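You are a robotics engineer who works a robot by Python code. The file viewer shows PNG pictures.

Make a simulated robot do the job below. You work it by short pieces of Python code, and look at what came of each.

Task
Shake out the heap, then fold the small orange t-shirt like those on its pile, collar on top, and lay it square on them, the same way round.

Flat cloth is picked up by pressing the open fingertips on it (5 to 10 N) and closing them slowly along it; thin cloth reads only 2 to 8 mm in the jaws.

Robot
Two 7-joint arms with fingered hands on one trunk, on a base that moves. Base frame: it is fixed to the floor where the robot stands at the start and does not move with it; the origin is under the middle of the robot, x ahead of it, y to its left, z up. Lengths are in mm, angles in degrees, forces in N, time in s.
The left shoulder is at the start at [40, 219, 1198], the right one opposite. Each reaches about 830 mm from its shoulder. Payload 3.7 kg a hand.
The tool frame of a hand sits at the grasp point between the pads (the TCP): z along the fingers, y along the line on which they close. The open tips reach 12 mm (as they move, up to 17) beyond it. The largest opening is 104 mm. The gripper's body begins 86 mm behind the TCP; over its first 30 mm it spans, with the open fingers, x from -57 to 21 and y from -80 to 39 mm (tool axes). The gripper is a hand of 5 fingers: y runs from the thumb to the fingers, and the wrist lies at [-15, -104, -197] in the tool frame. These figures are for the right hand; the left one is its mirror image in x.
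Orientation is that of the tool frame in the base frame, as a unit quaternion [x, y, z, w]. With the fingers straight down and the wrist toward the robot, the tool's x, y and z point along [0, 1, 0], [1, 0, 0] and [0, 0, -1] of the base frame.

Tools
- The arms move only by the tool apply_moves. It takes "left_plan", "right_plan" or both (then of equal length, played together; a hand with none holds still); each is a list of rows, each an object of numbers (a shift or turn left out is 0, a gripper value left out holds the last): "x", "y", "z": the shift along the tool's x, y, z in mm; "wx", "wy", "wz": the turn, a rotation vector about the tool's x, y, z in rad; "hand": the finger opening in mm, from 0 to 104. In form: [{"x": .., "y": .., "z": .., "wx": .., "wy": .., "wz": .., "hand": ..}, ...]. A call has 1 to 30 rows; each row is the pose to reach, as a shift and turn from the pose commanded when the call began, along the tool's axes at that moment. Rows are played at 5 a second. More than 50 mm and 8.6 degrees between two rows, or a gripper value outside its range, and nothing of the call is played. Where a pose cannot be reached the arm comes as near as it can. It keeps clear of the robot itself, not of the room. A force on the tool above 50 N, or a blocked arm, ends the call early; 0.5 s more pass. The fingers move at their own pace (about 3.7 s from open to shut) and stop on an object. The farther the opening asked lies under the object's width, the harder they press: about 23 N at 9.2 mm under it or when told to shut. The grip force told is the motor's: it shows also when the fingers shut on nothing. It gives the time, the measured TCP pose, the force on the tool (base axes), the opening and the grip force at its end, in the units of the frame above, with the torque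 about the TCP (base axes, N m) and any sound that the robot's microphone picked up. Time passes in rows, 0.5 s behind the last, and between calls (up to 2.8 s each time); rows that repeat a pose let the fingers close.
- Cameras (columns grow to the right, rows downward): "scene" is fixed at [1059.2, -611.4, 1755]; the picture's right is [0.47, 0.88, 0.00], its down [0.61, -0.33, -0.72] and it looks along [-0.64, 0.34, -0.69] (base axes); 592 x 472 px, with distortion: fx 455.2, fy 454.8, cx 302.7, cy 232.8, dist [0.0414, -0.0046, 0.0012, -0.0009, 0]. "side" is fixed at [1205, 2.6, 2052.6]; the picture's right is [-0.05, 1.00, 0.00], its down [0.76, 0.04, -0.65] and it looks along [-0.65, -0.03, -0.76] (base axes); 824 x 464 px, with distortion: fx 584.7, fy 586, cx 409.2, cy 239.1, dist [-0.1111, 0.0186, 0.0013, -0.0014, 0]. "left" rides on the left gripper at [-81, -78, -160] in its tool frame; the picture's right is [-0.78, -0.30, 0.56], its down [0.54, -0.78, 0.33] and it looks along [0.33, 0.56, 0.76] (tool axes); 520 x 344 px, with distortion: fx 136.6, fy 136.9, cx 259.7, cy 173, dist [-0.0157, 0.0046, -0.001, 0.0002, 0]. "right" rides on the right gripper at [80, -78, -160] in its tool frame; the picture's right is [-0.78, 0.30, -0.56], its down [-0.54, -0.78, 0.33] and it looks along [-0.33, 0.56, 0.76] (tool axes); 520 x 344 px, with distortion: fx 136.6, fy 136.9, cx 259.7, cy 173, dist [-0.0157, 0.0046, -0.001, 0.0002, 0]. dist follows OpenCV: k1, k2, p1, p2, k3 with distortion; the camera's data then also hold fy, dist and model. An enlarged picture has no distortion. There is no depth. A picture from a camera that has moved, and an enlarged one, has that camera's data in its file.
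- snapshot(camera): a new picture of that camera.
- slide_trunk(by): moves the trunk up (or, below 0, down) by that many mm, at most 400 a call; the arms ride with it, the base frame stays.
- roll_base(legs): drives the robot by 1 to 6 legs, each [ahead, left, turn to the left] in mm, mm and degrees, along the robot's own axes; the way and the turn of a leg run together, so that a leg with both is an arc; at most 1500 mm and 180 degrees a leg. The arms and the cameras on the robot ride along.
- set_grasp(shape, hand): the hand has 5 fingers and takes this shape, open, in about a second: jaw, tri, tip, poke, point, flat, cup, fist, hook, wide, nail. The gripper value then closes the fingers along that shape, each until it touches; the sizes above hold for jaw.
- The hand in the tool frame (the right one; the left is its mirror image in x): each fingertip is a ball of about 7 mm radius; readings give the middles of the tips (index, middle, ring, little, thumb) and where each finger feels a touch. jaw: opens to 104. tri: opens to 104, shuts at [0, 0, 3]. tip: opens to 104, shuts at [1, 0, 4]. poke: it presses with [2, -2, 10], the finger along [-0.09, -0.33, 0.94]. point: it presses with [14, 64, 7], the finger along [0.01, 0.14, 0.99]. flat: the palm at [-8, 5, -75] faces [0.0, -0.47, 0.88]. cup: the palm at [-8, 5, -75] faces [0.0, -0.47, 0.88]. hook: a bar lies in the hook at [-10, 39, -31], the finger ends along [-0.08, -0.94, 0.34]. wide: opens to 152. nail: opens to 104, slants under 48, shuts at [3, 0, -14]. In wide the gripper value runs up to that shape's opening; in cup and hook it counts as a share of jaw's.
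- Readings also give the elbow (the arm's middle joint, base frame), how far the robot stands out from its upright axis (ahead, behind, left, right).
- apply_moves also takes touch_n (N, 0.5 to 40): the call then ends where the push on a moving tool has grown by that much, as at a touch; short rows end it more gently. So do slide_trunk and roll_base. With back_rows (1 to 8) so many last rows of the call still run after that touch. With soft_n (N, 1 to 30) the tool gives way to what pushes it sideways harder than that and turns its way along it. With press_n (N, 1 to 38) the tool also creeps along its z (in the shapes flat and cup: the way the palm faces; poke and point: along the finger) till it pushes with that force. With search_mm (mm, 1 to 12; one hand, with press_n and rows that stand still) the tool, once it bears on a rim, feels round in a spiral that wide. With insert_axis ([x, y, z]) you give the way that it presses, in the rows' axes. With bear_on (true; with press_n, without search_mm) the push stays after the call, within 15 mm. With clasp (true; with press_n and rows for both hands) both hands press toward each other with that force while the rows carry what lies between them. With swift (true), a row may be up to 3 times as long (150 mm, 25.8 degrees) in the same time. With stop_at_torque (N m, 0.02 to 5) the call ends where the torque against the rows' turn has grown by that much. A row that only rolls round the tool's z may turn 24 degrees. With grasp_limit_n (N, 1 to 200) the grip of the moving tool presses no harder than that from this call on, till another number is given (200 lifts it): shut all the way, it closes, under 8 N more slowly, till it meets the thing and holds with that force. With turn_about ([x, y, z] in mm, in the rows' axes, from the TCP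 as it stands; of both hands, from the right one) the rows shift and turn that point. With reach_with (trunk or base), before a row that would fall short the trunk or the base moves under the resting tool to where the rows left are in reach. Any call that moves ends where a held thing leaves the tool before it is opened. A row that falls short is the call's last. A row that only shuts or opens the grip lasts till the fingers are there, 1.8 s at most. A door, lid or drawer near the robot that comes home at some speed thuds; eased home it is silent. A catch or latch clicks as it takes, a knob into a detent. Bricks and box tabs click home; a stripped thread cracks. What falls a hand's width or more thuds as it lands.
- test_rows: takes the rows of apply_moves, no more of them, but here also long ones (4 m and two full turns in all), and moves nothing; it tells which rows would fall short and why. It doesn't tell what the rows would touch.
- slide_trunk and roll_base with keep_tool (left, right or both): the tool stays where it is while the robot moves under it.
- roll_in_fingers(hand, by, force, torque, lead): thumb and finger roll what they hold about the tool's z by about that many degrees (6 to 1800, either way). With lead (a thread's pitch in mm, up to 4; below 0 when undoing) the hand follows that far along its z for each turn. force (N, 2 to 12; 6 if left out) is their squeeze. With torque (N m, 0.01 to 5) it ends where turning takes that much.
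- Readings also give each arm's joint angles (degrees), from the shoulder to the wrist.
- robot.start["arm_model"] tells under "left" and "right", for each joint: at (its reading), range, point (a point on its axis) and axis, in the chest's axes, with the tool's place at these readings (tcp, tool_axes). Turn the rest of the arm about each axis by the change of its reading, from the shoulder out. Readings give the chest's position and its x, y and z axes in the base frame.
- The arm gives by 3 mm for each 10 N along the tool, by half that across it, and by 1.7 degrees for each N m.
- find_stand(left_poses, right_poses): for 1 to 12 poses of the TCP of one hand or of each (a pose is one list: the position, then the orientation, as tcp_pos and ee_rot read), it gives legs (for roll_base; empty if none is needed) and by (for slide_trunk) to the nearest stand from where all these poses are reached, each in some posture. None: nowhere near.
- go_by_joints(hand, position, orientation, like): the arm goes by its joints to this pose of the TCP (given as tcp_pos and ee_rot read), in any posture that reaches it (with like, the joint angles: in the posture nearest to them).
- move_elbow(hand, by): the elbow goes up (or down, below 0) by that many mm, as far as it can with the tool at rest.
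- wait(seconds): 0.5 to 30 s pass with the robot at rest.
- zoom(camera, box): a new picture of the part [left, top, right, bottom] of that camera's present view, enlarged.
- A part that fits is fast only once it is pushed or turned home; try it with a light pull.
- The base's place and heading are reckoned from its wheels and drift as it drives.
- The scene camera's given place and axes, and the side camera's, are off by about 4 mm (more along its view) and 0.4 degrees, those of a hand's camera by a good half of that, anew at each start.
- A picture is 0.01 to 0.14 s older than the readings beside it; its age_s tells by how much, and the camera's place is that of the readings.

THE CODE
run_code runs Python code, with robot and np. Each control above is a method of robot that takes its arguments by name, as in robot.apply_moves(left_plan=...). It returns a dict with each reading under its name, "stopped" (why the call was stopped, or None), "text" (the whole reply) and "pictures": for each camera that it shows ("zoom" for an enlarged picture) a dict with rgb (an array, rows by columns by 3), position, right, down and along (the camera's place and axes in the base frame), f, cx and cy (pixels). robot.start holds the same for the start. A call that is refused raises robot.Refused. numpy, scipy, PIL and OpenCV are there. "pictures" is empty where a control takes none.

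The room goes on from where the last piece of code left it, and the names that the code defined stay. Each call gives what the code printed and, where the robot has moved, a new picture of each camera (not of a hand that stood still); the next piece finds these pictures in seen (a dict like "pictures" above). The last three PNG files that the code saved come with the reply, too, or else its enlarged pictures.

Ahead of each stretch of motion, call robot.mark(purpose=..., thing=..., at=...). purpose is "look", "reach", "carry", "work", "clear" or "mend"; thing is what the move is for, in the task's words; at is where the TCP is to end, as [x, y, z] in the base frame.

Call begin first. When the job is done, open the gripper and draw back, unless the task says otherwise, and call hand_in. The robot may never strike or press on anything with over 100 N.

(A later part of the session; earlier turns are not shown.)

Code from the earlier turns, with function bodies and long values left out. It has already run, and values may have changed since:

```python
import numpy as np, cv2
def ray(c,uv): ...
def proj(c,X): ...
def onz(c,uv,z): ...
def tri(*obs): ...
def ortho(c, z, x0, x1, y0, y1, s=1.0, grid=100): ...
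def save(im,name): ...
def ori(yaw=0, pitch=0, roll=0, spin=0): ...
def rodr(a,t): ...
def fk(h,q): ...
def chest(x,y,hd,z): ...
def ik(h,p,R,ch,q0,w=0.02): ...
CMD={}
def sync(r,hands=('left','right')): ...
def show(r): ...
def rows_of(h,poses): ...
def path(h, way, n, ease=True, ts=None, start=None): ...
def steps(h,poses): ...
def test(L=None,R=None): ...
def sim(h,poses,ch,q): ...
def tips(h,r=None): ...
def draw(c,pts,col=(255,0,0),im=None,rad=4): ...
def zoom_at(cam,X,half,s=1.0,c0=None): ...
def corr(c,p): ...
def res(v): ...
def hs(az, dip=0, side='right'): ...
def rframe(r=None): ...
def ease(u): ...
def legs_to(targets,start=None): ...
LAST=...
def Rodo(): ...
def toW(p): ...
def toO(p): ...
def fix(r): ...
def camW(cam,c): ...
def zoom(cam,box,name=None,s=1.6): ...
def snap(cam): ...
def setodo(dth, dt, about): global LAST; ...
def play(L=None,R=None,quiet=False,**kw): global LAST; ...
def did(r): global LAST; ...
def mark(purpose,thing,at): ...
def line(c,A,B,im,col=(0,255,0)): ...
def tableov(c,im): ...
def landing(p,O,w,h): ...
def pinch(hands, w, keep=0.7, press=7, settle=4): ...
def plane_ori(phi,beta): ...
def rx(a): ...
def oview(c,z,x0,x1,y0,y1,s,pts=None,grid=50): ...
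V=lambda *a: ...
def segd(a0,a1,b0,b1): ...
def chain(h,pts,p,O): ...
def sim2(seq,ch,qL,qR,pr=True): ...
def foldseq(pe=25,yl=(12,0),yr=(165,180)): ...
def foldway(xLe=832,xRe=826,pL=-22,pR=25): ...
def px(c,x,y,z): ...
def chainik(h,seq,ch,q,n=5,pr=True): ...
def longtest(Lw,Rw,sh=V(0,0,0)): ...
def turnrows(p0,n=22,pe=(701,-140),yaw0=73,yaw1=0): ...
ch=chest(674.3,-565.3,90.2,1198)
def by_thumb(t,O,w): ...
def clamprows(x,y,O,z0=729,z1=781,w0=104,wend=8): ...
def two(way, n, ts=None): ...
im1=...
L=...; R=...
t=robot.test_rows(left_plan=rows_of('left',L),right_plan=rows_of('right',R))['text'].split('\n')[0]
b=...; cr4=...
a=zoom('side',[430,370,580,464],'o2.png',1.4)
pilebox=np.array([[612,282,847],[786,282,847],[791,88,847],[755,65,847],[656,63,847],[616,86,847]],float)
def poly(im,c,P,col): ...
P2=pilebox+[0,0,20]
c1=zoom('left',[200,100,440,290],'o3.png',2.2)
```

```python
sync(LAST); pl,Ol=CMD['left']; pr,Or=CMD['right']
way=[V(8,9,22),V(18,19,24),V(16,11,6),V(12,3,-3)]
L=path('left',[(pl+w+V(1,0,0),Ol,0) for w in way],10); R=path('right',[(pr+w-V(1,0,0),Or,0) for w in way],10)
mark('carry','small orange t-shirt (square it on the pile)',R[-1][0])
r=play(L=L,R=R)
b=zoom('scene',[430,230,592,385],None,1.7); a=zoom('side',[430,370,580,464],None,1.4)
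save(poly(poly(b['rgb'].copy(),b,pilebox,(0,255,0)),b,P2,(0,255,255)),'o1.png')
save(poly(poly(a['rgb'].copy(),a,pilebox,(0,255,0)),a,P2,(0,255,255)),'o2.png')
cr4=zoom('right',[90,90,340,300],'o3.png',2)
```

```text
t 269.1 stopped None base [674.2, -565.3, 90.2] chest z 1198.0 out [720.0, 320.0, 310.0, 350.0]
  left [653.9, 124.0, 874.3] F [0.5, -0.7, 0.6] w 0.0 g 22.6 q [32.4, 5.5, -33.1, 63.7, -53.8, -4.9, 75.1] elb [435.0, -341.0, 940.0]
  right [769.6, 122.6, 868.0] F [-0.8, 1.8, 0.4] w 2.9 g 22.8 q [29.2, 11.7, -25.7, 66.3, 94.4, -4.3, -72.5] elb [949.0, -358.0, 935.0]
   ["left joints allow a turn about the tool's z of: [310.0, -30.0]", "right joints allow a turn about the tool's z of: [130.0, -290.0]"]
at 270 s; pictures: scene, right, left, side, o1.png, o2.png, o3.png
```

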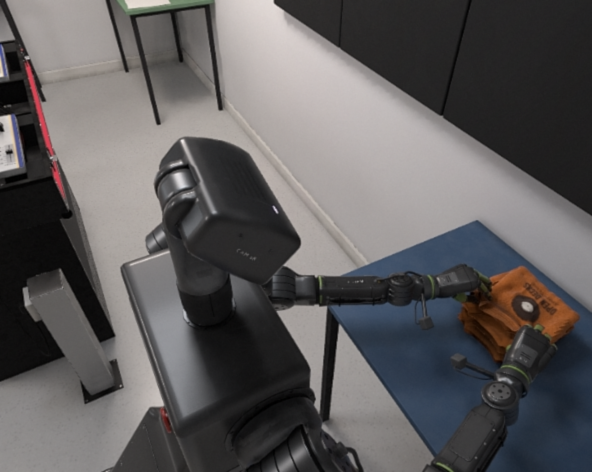

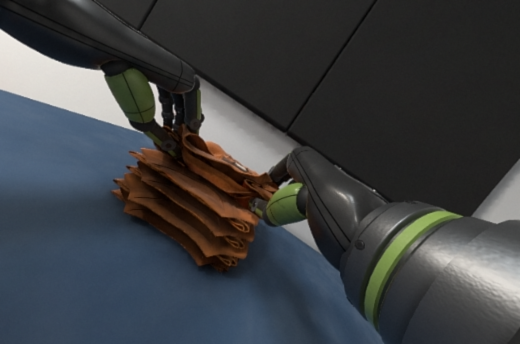

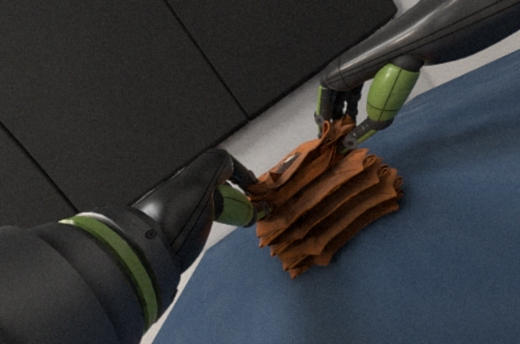

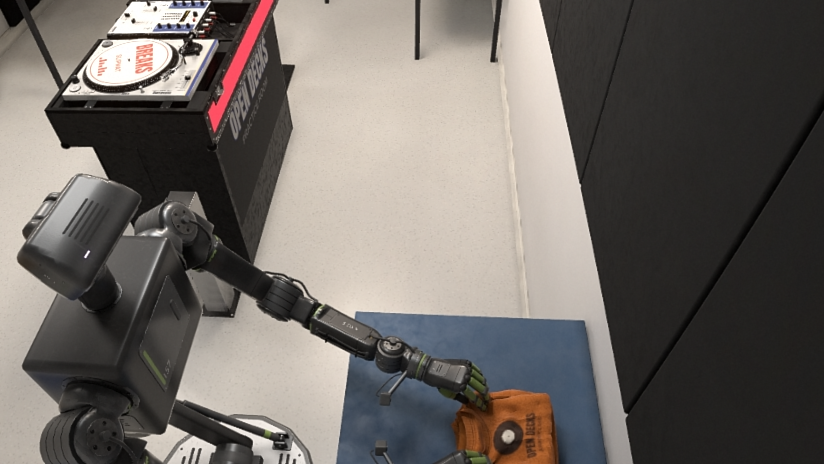

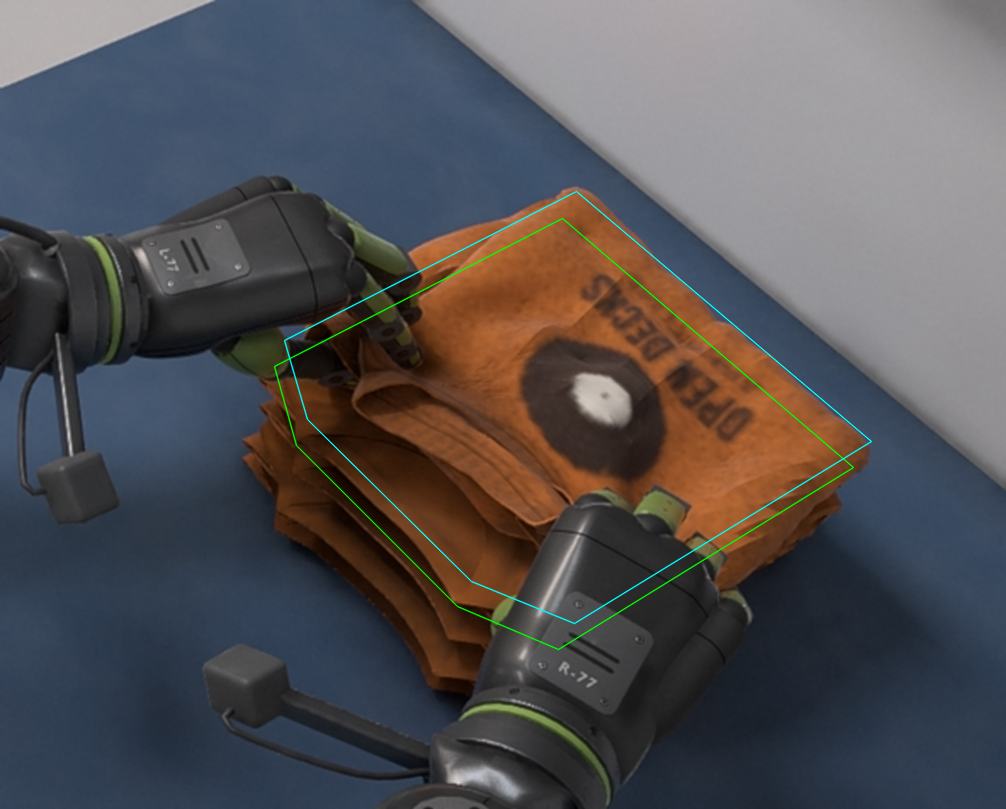

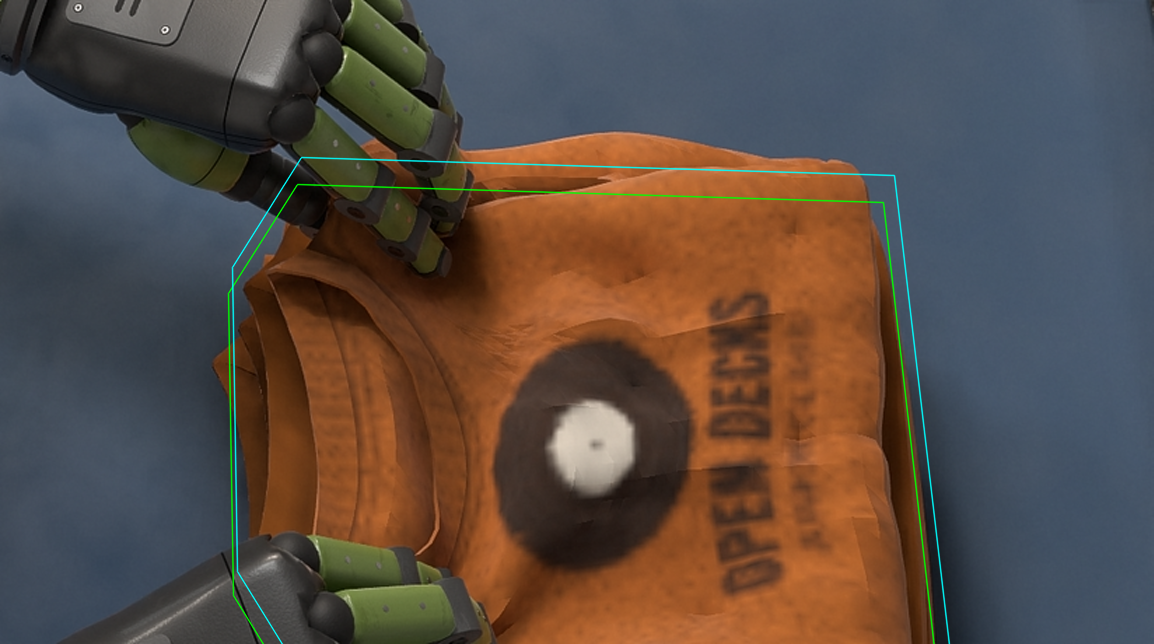

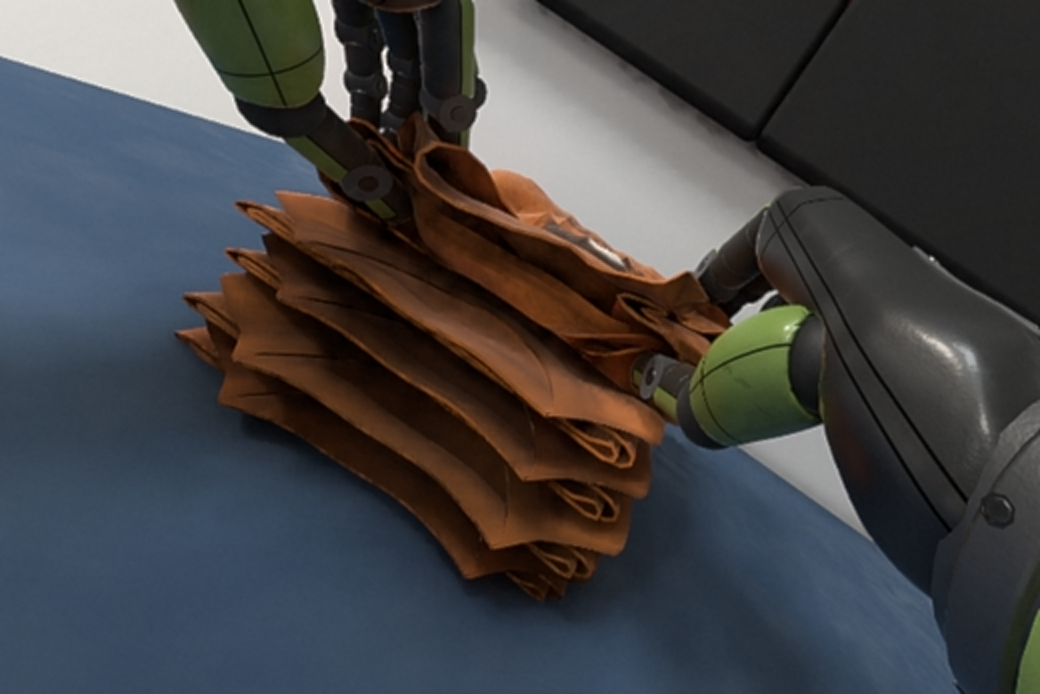

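```python
sync(LAST)
pl_={}
for h in ('left','right'):
    p,O=CMD[h]; y=O.apply([0,1,0]); rows=[]
    for w in (9,15,21,27,33,39):
        rows.append((p+y*(w-4)/2,O,w))
    for k,(dy,dz,w) in enumerate([(-6,0,44),(-20,0,49),(-42,0,54),(-68,1,56),(-94,5,56),(-116,14,56),(-132,24,56),(-140,30,56)]):
        sx=-1 if h=='left' else 1
        rows.append((p+y*(w-4)/2+V(sx*max(0,-dy-60)*0.3,dy,dz),O,w))
    pl_[h]=rows
t=robot.test_rows(left_plan=rows_of('left',pl_['left']),right_plan=rows_of('right',pl_['right']))['text'].split('\n')[0]; print(t)
if t.startswith('every'):
    mark('clear','small orange t-shirt (let go on the pile)',pl_['right'][-1][0])
    r=play(L=pl_['left'],R=pl_['right'])
    b=zoom('scene',[440,240,592,385],'o1.png',1.8); a=zoom('side',[430,370,580,464],None,1.4)
    save(poly(poly(a['rgb'].copy(),a,pilebox,(0,255,0)),a,P2,(0,255,255)),'o2.png')
    cr4=zoom('right',[130,130,300,280],'o3.png',2)
```

```text
every row is in reach
t 276.1 stopped None base [674.2, -565.3, 90.2] chest z 1198.2 out [610.0, 320.0, 430.0, 510.0]
  left [635.2, -1.0, 924.2] F [0.2, -0.3, -0.4] w 55.0 g 0.0 q [24.1, 27.4, -48.9, 104.1, -34.3, -30.6, 69.2] elb [322.0, -396.0, 941.0]
  right [787.8, -2.1, 918.2] F [-0.2, 1.7, -0.1] w 55.4 g 0.0 q [32.1, 44.6, -60.8, 105.6, 134.7, 30.4, -83.5] elb [1103.0, -391.0, 1002.0]
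   ["left joints allow a turn about the tool's z of: [310.0, -60.0]", "right joints allow a turn about the tool's z of: [150.0, -300.0]"]
at 276 s; pictures: scene, right, left, side, o1.png, o2.png, o3.png
```

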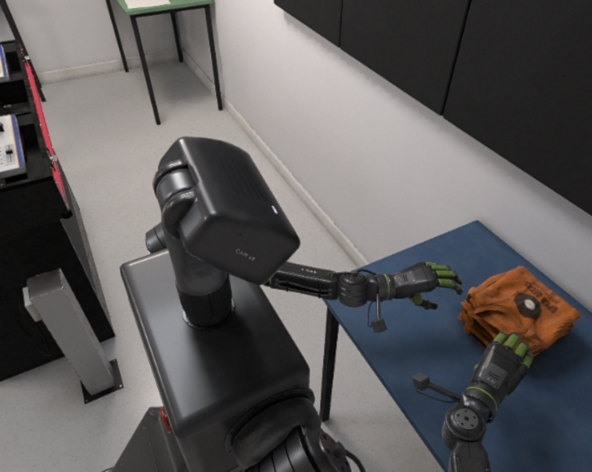

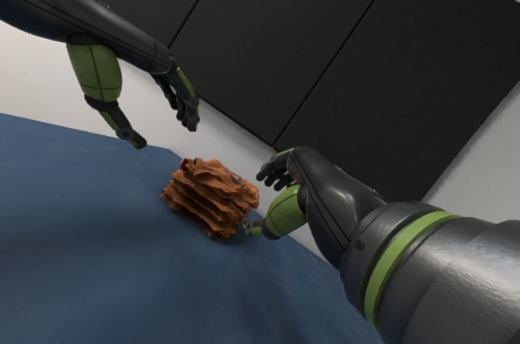

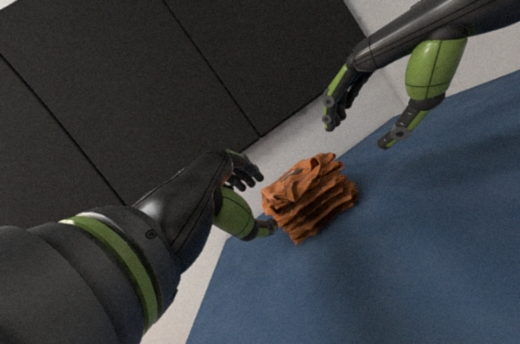

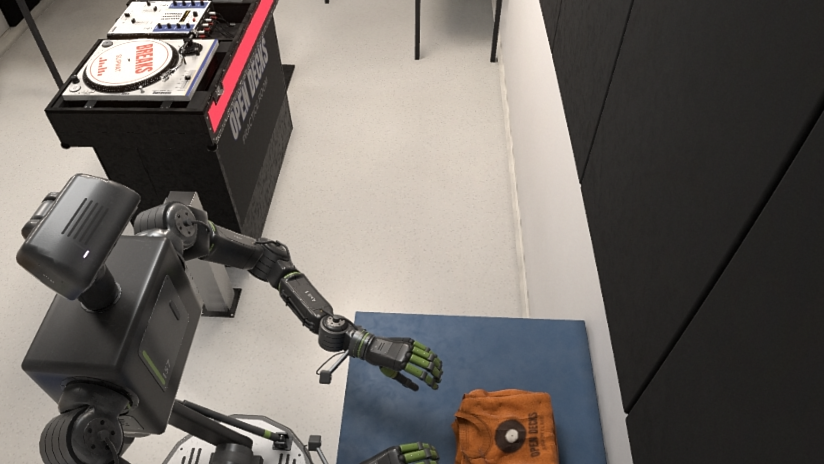

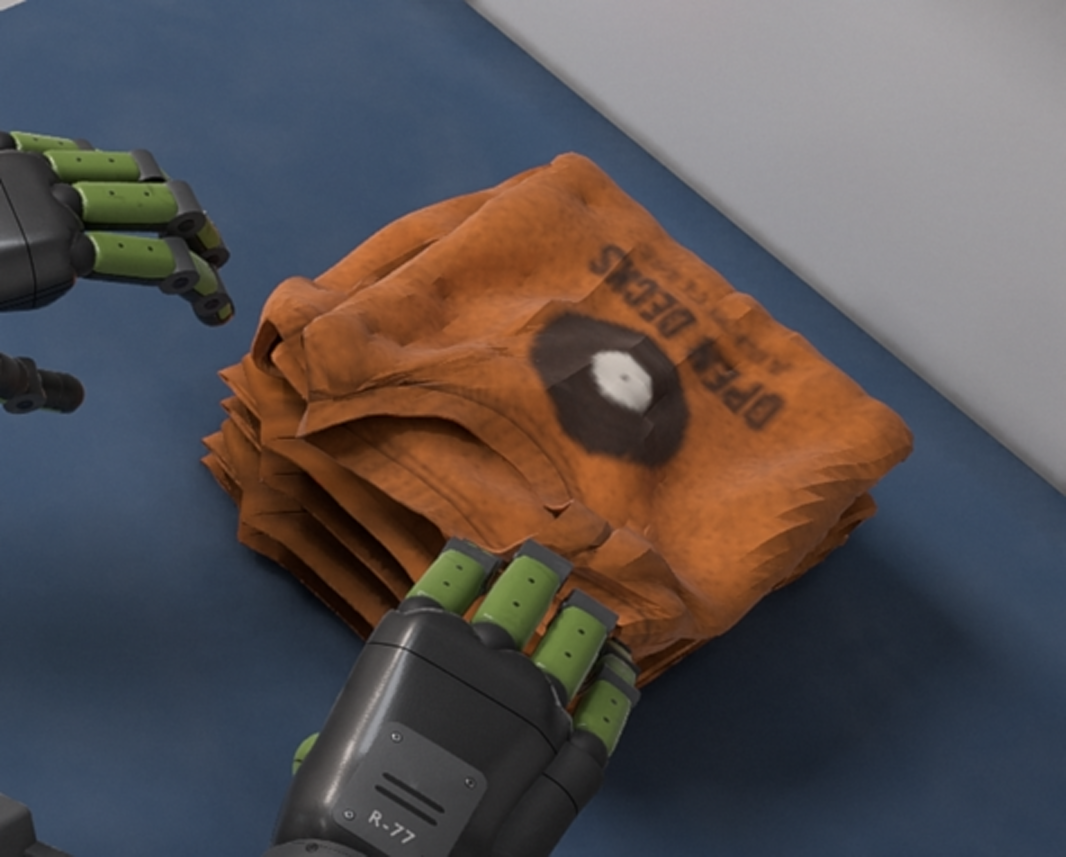

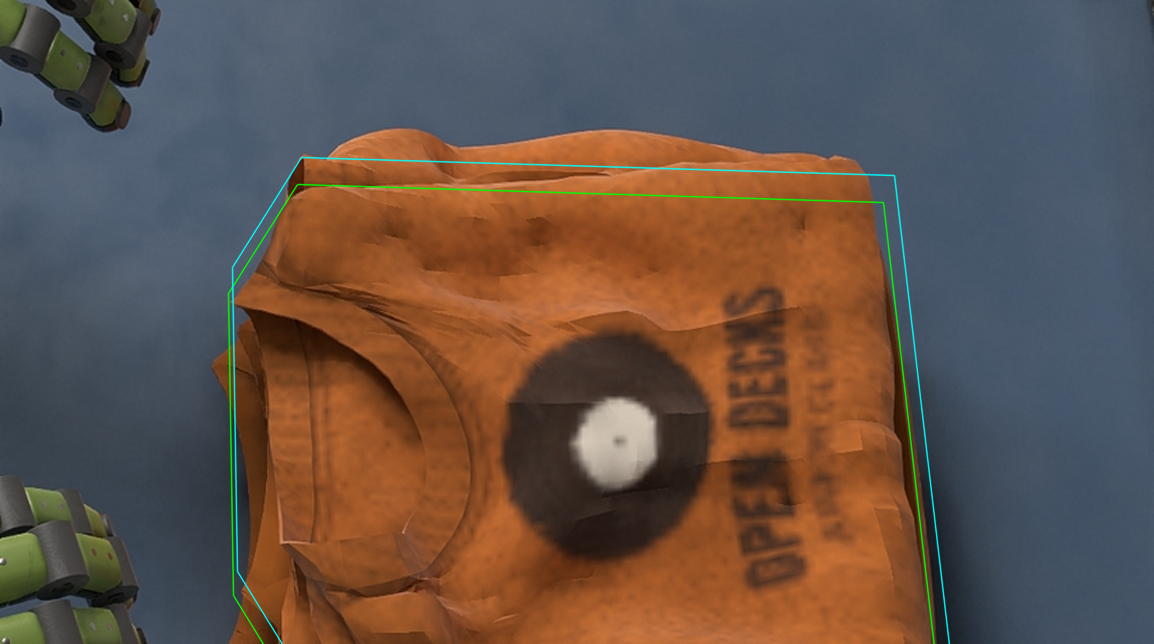

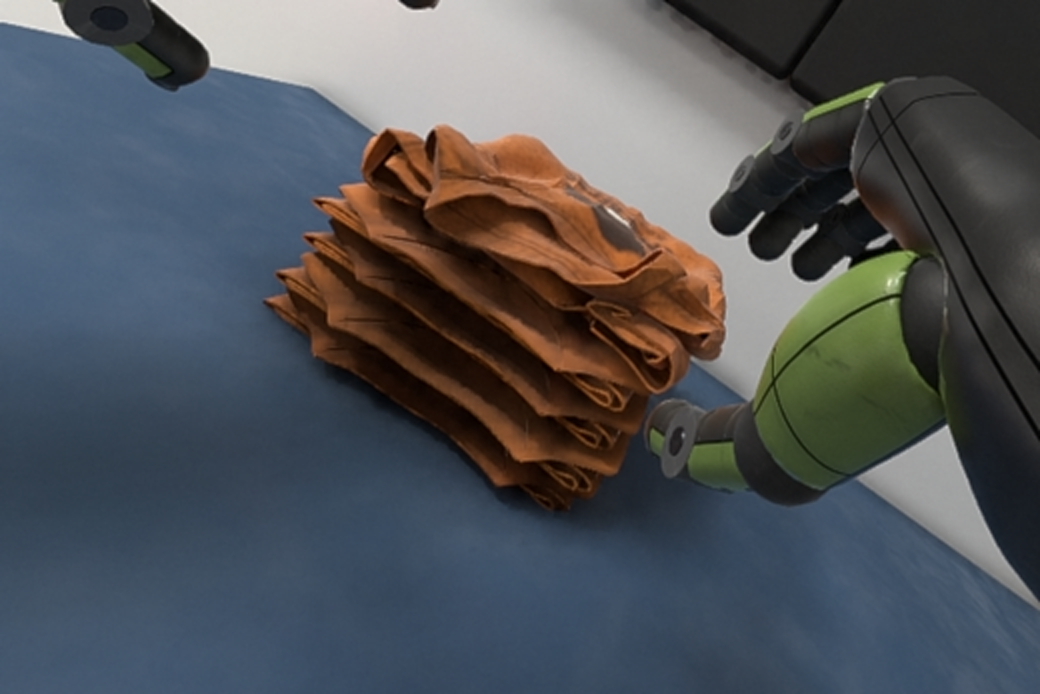

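```python
c1=zoom('left',[245,135,375,255],'o1.png',2.4); cr4=zoom('right',[150,145,275,250],'o2.png',2.4)
a=zoom('side',[440,380,570,464],'o3.png',1.4)
print(c1['position'],cr4['position'],a['rgb'].shape)
```

```text
[ 645.48215763 -190.93773692  964.4       ] [ 777.32491252 -192.23696145  958.5       ] (644, 1154, 3)
at 276 s; pictures: o1.png, o2.png, o3.png
```

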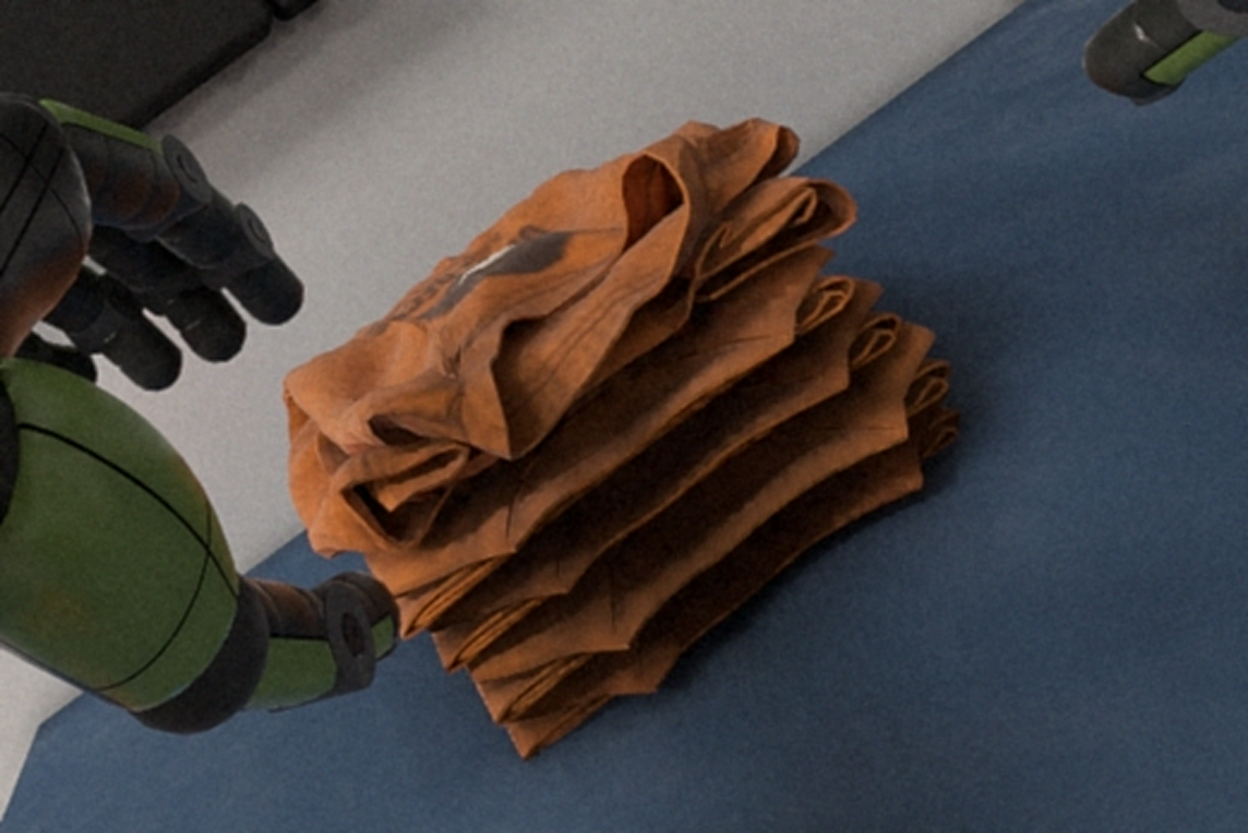

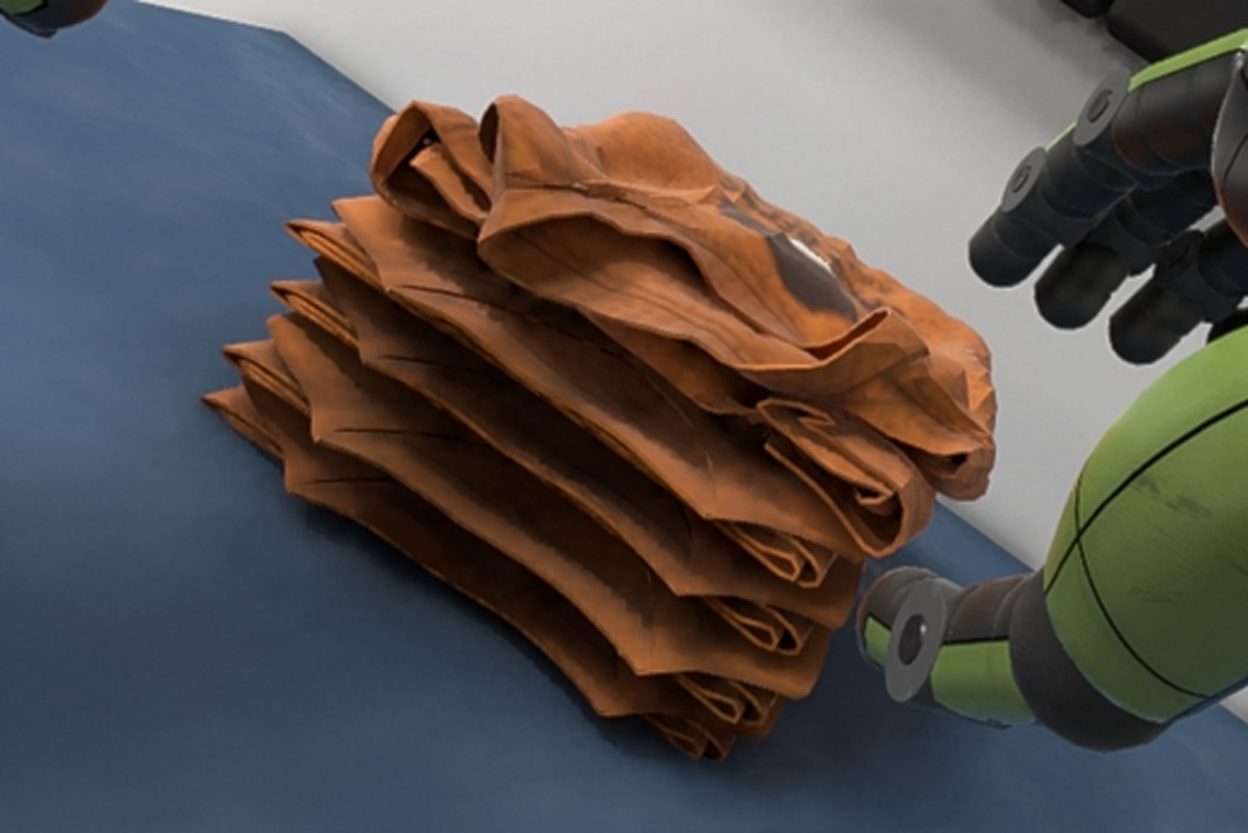

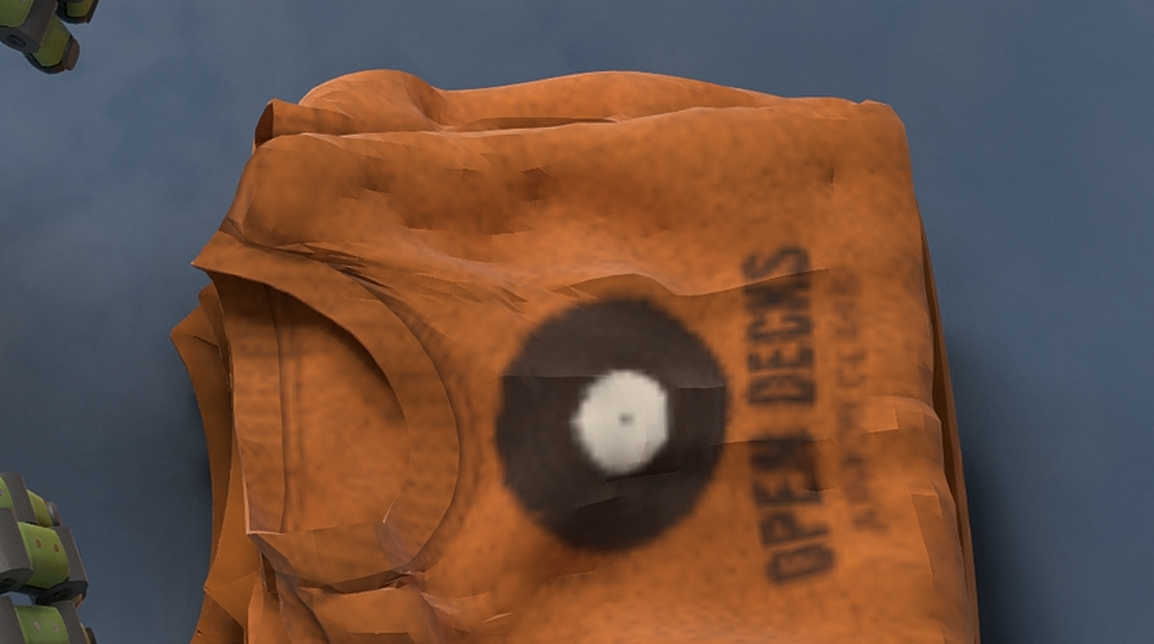

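```python
for nm,obs in [('print',[(a,(626,420)),(b,(625,378))]),('L tip',[(a,(192,264)),(b,(297,435))]),('far L corner',[(a,(893,108)),(b,(572,153))]),
 ('O',[(a,(800,565)),(b,(765,408))]),('S',[(a,(775,260)),(b,(608,260))]),('neck front',[(a,(384,520)),(b,(552,512))]),('tube top',[(cr4,(505,96)),(a,(268,140))]),('tube top b',[(cr4,(505,96)),(c1,(345,410))]),
 ('R collar bump',[(cr4,(887,310)),(c1,(642,153))]),('R shoulder',[(cr4,(975,495)),(c1,(797,140))]),('R hem',[(cr4,(875,555)),(c1,(845,228))]),('pile R tip',[(cr4,(710,516)),(c1,(793,343))]),('pile L tip',[(cr4,(385,290)),(c1,(512,552))]),('pile R sh',[(cr4,(838,627)),(c1,(880,285))]),('R tip',[(cr4,(760,368)),(c1,(668,280))])]:
    print(nm,tri(*obs))
save(np.hstack([oview(a,868,580,830,40,310,2.0),oview(b,868,580,830,40,310,2.0)]),'o1.png')
```

```text
print (array([718.3, 181.8, 891.3]), [[0.1, 1.8], [-1.0, -1.0]])
L tip (array([668.7,  63. , 868.5]), [[0.1, -0.3], [-0.2, 0.2]])
far L corner (array([615.7, 267.4, 881.1]), [[0.1, 1.0], [-0.6, -0.5]])
O (array([751.9, 228.1, 881.8]), [[0.1, 0.2], [-0.4, -0.1]])
S (array([668.7, 227.4, 887.9]), [[0.1, 4.5], [-1.9, -2.6]])
neck front (array([746.7, 115.2, 881.2]), [[-0.1, 4.6], [-2.0, -2.8]])
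tube top (array([640.5,  83. , 894.2]), [[2.2, 2.8], [-0.9, -3.2]])
tube top b (array([647.3,  68.4, 901.5]), [[9.3, -11.2], [7.6, 10.5]])
R collar bump (array([756.7,  65.1, 913.6]), [[5.6, -7.4], [4.9, 6.3]])
R shoulder (array([800.7,  73.4, 887.9]), [[6.5, -9.3], [6.5, 7.2]])
R hem (array([788.6,  57. , 865.7]), [[4.6, -6.3], [4.6, 4.9]])
pile R tip (array([752.7,  44.4, 854.6]), [[3.6, -4.4], [3.3, 3.7]])
pile L tip (array([661.1,  45.6, 852.4]), [[7.2, -7.2], [5.3, 7.2]])
pile R sh (array([791.8,  63.6, 843.7]), [[5.0, -6.9], [5.2, 5.2]])
R tip (array([740.3,  59.6, 883.5]), [[1.5, -1.7], [1.2, 1.5]])
at 276 s; pictures: o1.png
```

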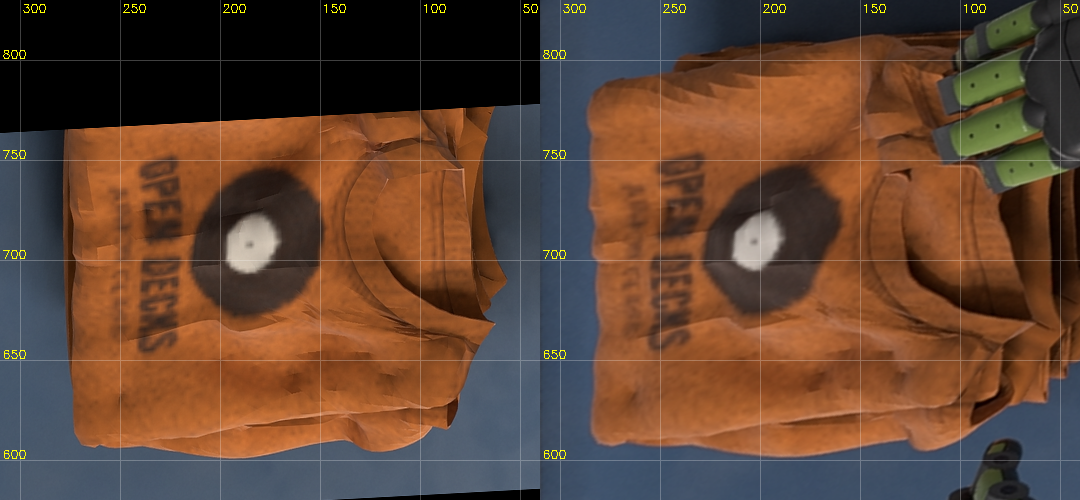

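```python
b2=zoom('scene',[500,300,570,360],None,1.9); a2=zoom('side',[455,425,520,464],None,1.3)
imb=b2['rgb'].copy(); ima=a2['rgb'].copy()
for u,col in (((887,310),(0,255,0)),((930,355),(255,255,0)),((965,375),(0,255,255))):
    for z in range(870,921,10):
        p=onz(cr4,u,z)
        for im,c in ((imb,b2),(ima,a2)):
            q=proj(c,np.array([p]))[0]; cv2.circle(im,(int(q[0]),int(q[1])),3,col,-1); cv2.putText(im,str(z),(int(q[0])+4,int(q[1])),0,0.4,col,1)
        if col==(0,255,0): print(z,np.round(p))
save(imb,'o1.png'); save(ima,'o2.png')
print('pile R tip in R cam',proj(cr4,np.array([[755,65,847],[656,63,847]])).round(),'seen (710,516),(385,290)')
```

```text
870 [739. 290. 870.]
880 [743. 236. 880.]
890 [747. 181. 890.]
900 [752. 127. 900.]
910 [756.  72. 910.]
920 [760.  18. 920.]
pile R tip in R cam [[731. 518.]
 [408. 283.]] seen (710,516),(385,290)
at 276 s; pictures: o1.png, o2.png
```

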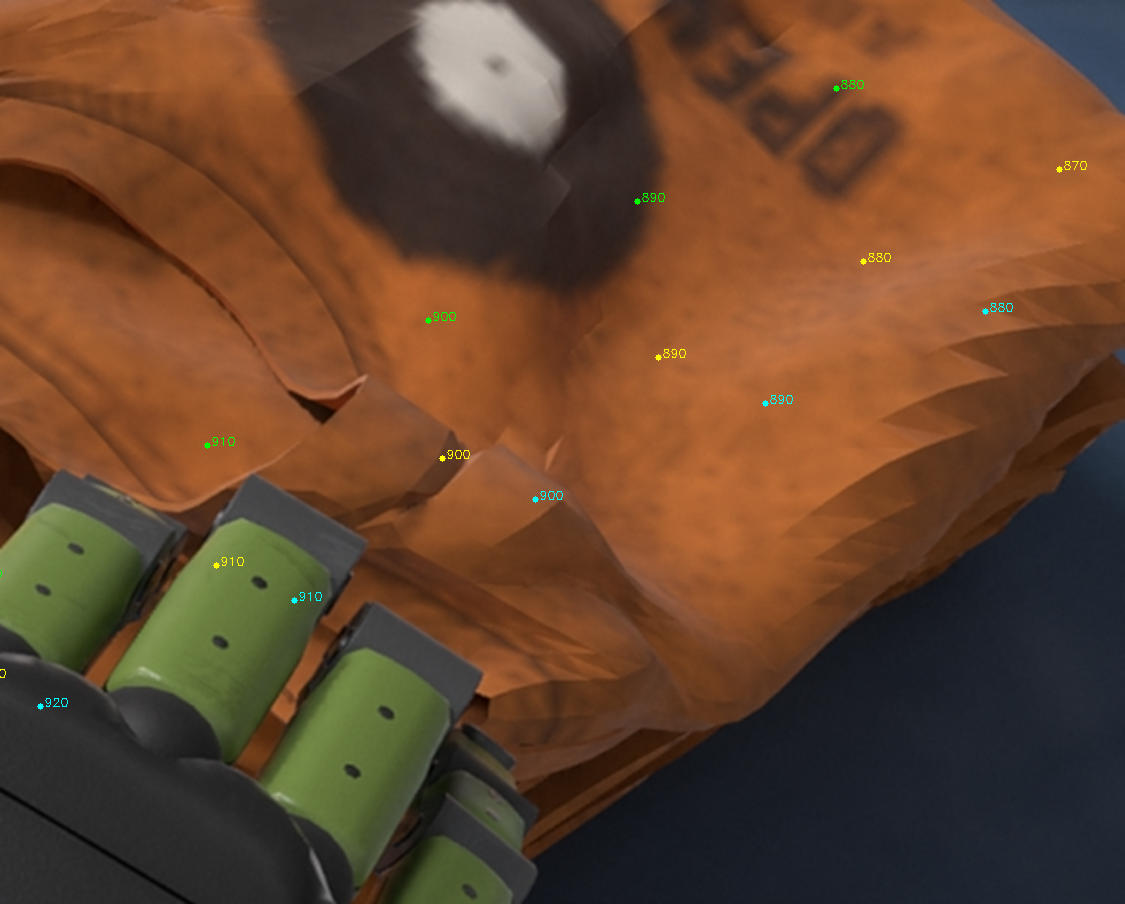

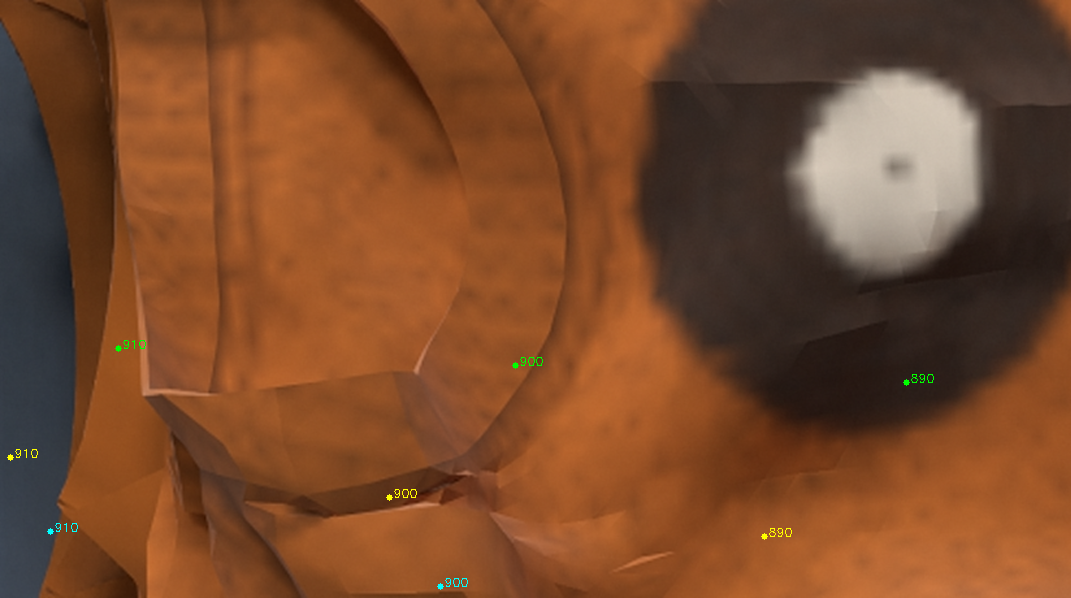

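```python
sync(LAST)
Oq=ori(96,8); pq=V(762,145,868)
R=path('right',[(V(775,70,950),ori(104,28),4),(V(763,142,925),ori(96,10),4),(pq,Oq,4)],16,ts=[0.4,0.75,1])
L=path('left',[(V(585,-80,965),ori(68,42),55)],9); L+= [L[-1]]*7
def spread(p,n=12,w0=4,w1=62):
    f0=p+Oq.apply([0,w0/2+7,4]); out=[]
    for k in range(1,n+1):
        s=k/n; w=w0+(w1-w0)*s; O=ori(96,8-10*min(1,s*1.6))
        out.append((f0-O.apply([0,w/2+7,4]),O,float(w)))
    return out
S=spread(pq)
print(steps('right',R)); t=robot.test_rows(left_plan=rows_of('left',L+[L[-1]]*len(S)),right_plan=rows_of('right',R+S))['text']; print(t.split('\n')[0])
sim('right',R+S,ch,LAST['right_joint angles'])
for p,O,w in S[::3]+[S[-1]]: print(landing(p,O,w,'right')[[0,1,3]].round().tolist())
```

```text
(np.float64(21.9), np.float64(4.6))
right hand would fall short: row 5, 6, 7, 8, 9, 10, 11, 12, 13, 14, 15, 16, 17, 18, 19, 20, 21, 22, 23, 24, 25, 26, 27, 28 (row 5: joint 5 at its end (1 is at the shoulder); short by 10.0 mm and 3.0 degrees; another posture of the arm reaches the last pose; with reach_with the robot looks for a place from which the rows are in reach)
2 [784.  21. 936.] err 0.0 [ 46.  44. -69. 105. 159.  37. -97.] elb [1101. -349. 1038.]
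4 [779.  45. 947.] err 9.7 [ 106.   26. -146.  101.  163.   49.  -36.] elb [1023. -244. 1262.]
5 [777.  59. 949.] err 27.8 [ 106.   26. -146.   97.  163.   42.  -34.] elb [1021. -244. 1264.]
6 [774.  74. 950.] err 44.6 [ 106.   25. -146.   91.  163.   34.  -32.] elb [1014. -241. 1264.]
7 [771.  94. 947.] err 57.7 [ 105.   22. -146.   82.  163.   25.  -28.] elb [1000. -235. 1260.]
8 [768. 115. 942.] err 67.3 [ 103.   18. -146.   70.  163.   13.  -23.] elb [ 979. -226. 1251.]
9 [765. 132. 935.] err 73.6 [  99.   13. -146.   57.  163.    1.  -18.] elb [ 953. -218. 1234.]
11 [763. 143. 918.] err 0.0 [ 101.    5. -145.   56.   80.  -22.   72.] elb [ 910. -214. 1244.]
14 [762. 145. 878.] err 0.0 [  95.    4. -144.   50.   83.  -21.   67.] elb [ 901. -210. 1210.]
17 [762. 140. 868.] err 0.0 [  92.    4. -140.   47.   90.  -24.   57.] elb [ 902. -210. 1198.]
20 [763. 133. 869.] err 0.0 [  91.    5. -136.   44.   96.  -29.   46.] elb [ 905. -210. 1193.]
23 [764. 126. 870.] err 0.0 [  91.    5. -133.   43.  100.  -33.   40.] elb [ 905. -210. 1191.]
26 [765. 119. 871.] err 0.0 [  93.    6. -134.   47.   98.  -32.   44.] elb [ 911. -210. 1200.]
27 [765. 117. 871.] err 0.0 [  93.    6. -135.   48.   98.  -32.   45.] elb [ 913. -211. 1203.]
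[[755.0, 154.0, 865.0], [772.0, 156.0, 865.0], [763.0, 132.0, 864.0]]
[[755.0, 154.0, 865.0], [772.0, 156.0, 865.0], [765.0, 117.0, 865.0]]
[[755.0, 154.0, 865.0], [772.0, 156.0, 865.0], [766.0, 103.0, 867.0]]
[[755.0, 154.0, 865.0], [772.0, 156.0, 865.0], [768.0, 89.0, 869.0]]
[[755.0, 154.0, 865.0], [772.0, 156.0, 865.0], [769.0, 79.0, 869.0]]
at 276 s; pictures: scene, side
```

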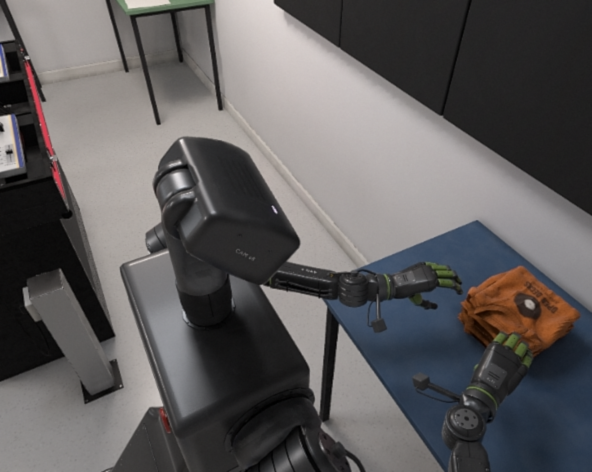

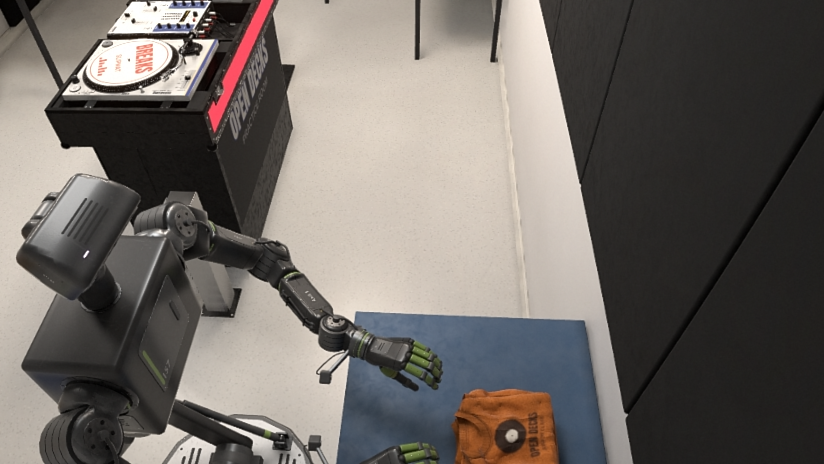

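```python
best=None
for via in [[(V(778,55,948),ori(120,49),4),(V(768,125,945),ori(112,30),4)],[(V(778,60,948),ori(124,46),4),(V(766,130,938),ori(108,22),4)],[(V(776,80,950),ori(114,50),4),(V(766,135,940),ori(108,28),4)]]:
    Rr=path('right',via+[(V(762,144,905),ori(97,11),4),(pq,Oq,4)],18,ts=[0.27,0.55,0.8,1])
    t=robot.test_rows(left_plan=rows_of('left',L+[L[-1]]*14),right_plan=rows_of('right',Rr+S))['text'].split('\n')[0]; print(steps('right',Rr),t[:170])
    sim('right',Rr,ch,LAST['right_joint angles'])
    if t.startswith('every') and best is None: best=Rr
if best:
    for p,O,w in best: print(np.round(p),landing(p,O,20,'right')[[1,3]].round().tolist())
```

```text
(np.float64(20.4), np.float64(6.7)) right hand would fall short: row 11, 12, 13, 14, 15, 16, 17, 18, 19, 20, 21, 22, 23, 24, 25, 26, 27, 28, 29, 30 (row 11: joint 3, 5 at its end (1 is at the shoulder); sho
2 [784.  21. 936.] err 0.0 [ 39.  45. -63. 101. 141.  24. -85.] elb [1102. -370. 1019.]
5 [777.  60. 948.] err 0.0 [ 50.  43. -69.  92. 149.  17. -86.] elb [1093. -334. 1046.]
8 [770. 117. 946.] err 0.0 [  96.   27. -129.   80.  163.   25.  -48.] elb [1024. -239. 1216.]
9 [767. 127. 944.] err 6.8 [ 104.   17. -146.   75.  163.   23.  -29.] elb [ 975. -226. 1256.]
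10 [765. 135. 936.] err 29.7 [ 101.   15. -146.   68.  163.   15.  -25.] elb [ 965. -222. 1245.]
11 [763. 140. 923.] err 49.2 [  98.   13. -146.   58.  163.    6.  -21.] elb [ 951. -217. 1228.]
14 [762. 145. 890.] err 0.0 [  92.    9. -130.   53.   68.  -27.   68.] elb [ 929. -212. 1200.]
17 [762. 145. 868.] err 0.0 [  89.    8. -130.   48.   73.  -27.   63.] elb [ 919. -211. 1182.]
(np.float64(21.0), np.float64(7.3)) right hand would fall short: row 9, 10, 11, 12, 13, 14, 15, 16, 17, 18, 19, 20, 21, 22, 23, 24, 25, 26, 27, 28, 29, 30 (row 9: joint 3, 5 at its end (1 is at the shoulder
2 [784.  24. 937.] err 0.0 [ 41.  45. -65. 100. 144.  22. -85.] elb [1106. -364. 1028.]
5 [777.  66. 948.] err 0.0 [ 57.  44. -76.  90. 156.  13. -87.] elb [1097. -319. 1073.]
8 [768. 123. 941.] err 10.7 [ 104.   17. -146.   75.  163.   20.  -29.] elb [ 976. -226. 1256.]
9 [766. 132. 937.] err 33.2 [ 102.   15. -146.   67.  163.   12.  -26.] elb [ 965. -222. 1247.]
10 [764. 137. 929.] err 46.4 [ 100.   13. -146.   60.  163.    6.  -23.] elb [ 955. -218. 1236.]
11 [763. 141. 920.] err 0.1 [  92.   17. -121.   63.   51.  -28.   72.] elb [ 969. -219. 1202.]
14 [762. 145. 891.] err 0.0 [  89.   12. -121.   53.   63.  -31.   64.] elb [ 941. -214. 1185.]
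17 [762. 145. 868.] err 0.0 [  86.   10. -121.   48.   67.  -31.   60.] elb [ 929. -213. 1168.]
(np.float64(17.7), np.float64(5.8)) right hand would fall short: row 10, 11, 12, 13, 14, 15, 16, 17, 18, 19, 20, 21, 22, 23, 24, 25, 26, 27, 28, 29, 30 (row 10: joint 3, 5 at its end (1 is at the shoulder);
2 [782.  37. 938.] err 0.0 [ 40.  42. -63.  99. 141.  27. -86.] elb [1092. -360. 1016.]
5 [775.  85. 950.] err 0.0 [ 50.  38. -68.  89. 151.  23. -89.] elb [1073. -321. 1038.]
8 [767. 130. 943.] err 5.3 [ 102.   17. -146.   76.  163.   29.  -29.] elb [ 973. -224. 1250.]
9 [766. 136. 939.] err 22.6 [ 102.   16. -146.   70.  163.   20.  -27.] elb [ 967. -222. 1245.]
10 [764. 140. 931.] err 40.2 [ 100.   14. -146.   64.  163.   13.  -24.] elb [ 959. -219. 1236.]
11 [763. 142. 920.] err 55.2 [  97.   12. -146.   56.  163.    4.  -20.] elb [ 947. -215. 1223.]
14 [762. 145. 891.] err 0.0 [  93.    9. -132.   53.   69.  -26.   68.] elb [ 927. -212. 1203.]
17 [762. 145. 868.] err 0.0 [  90.    7. -131.   48.   74.  -26.   63.] elb [ 917. -211. 1184.]
at 276 s; pictures: scene, side
```

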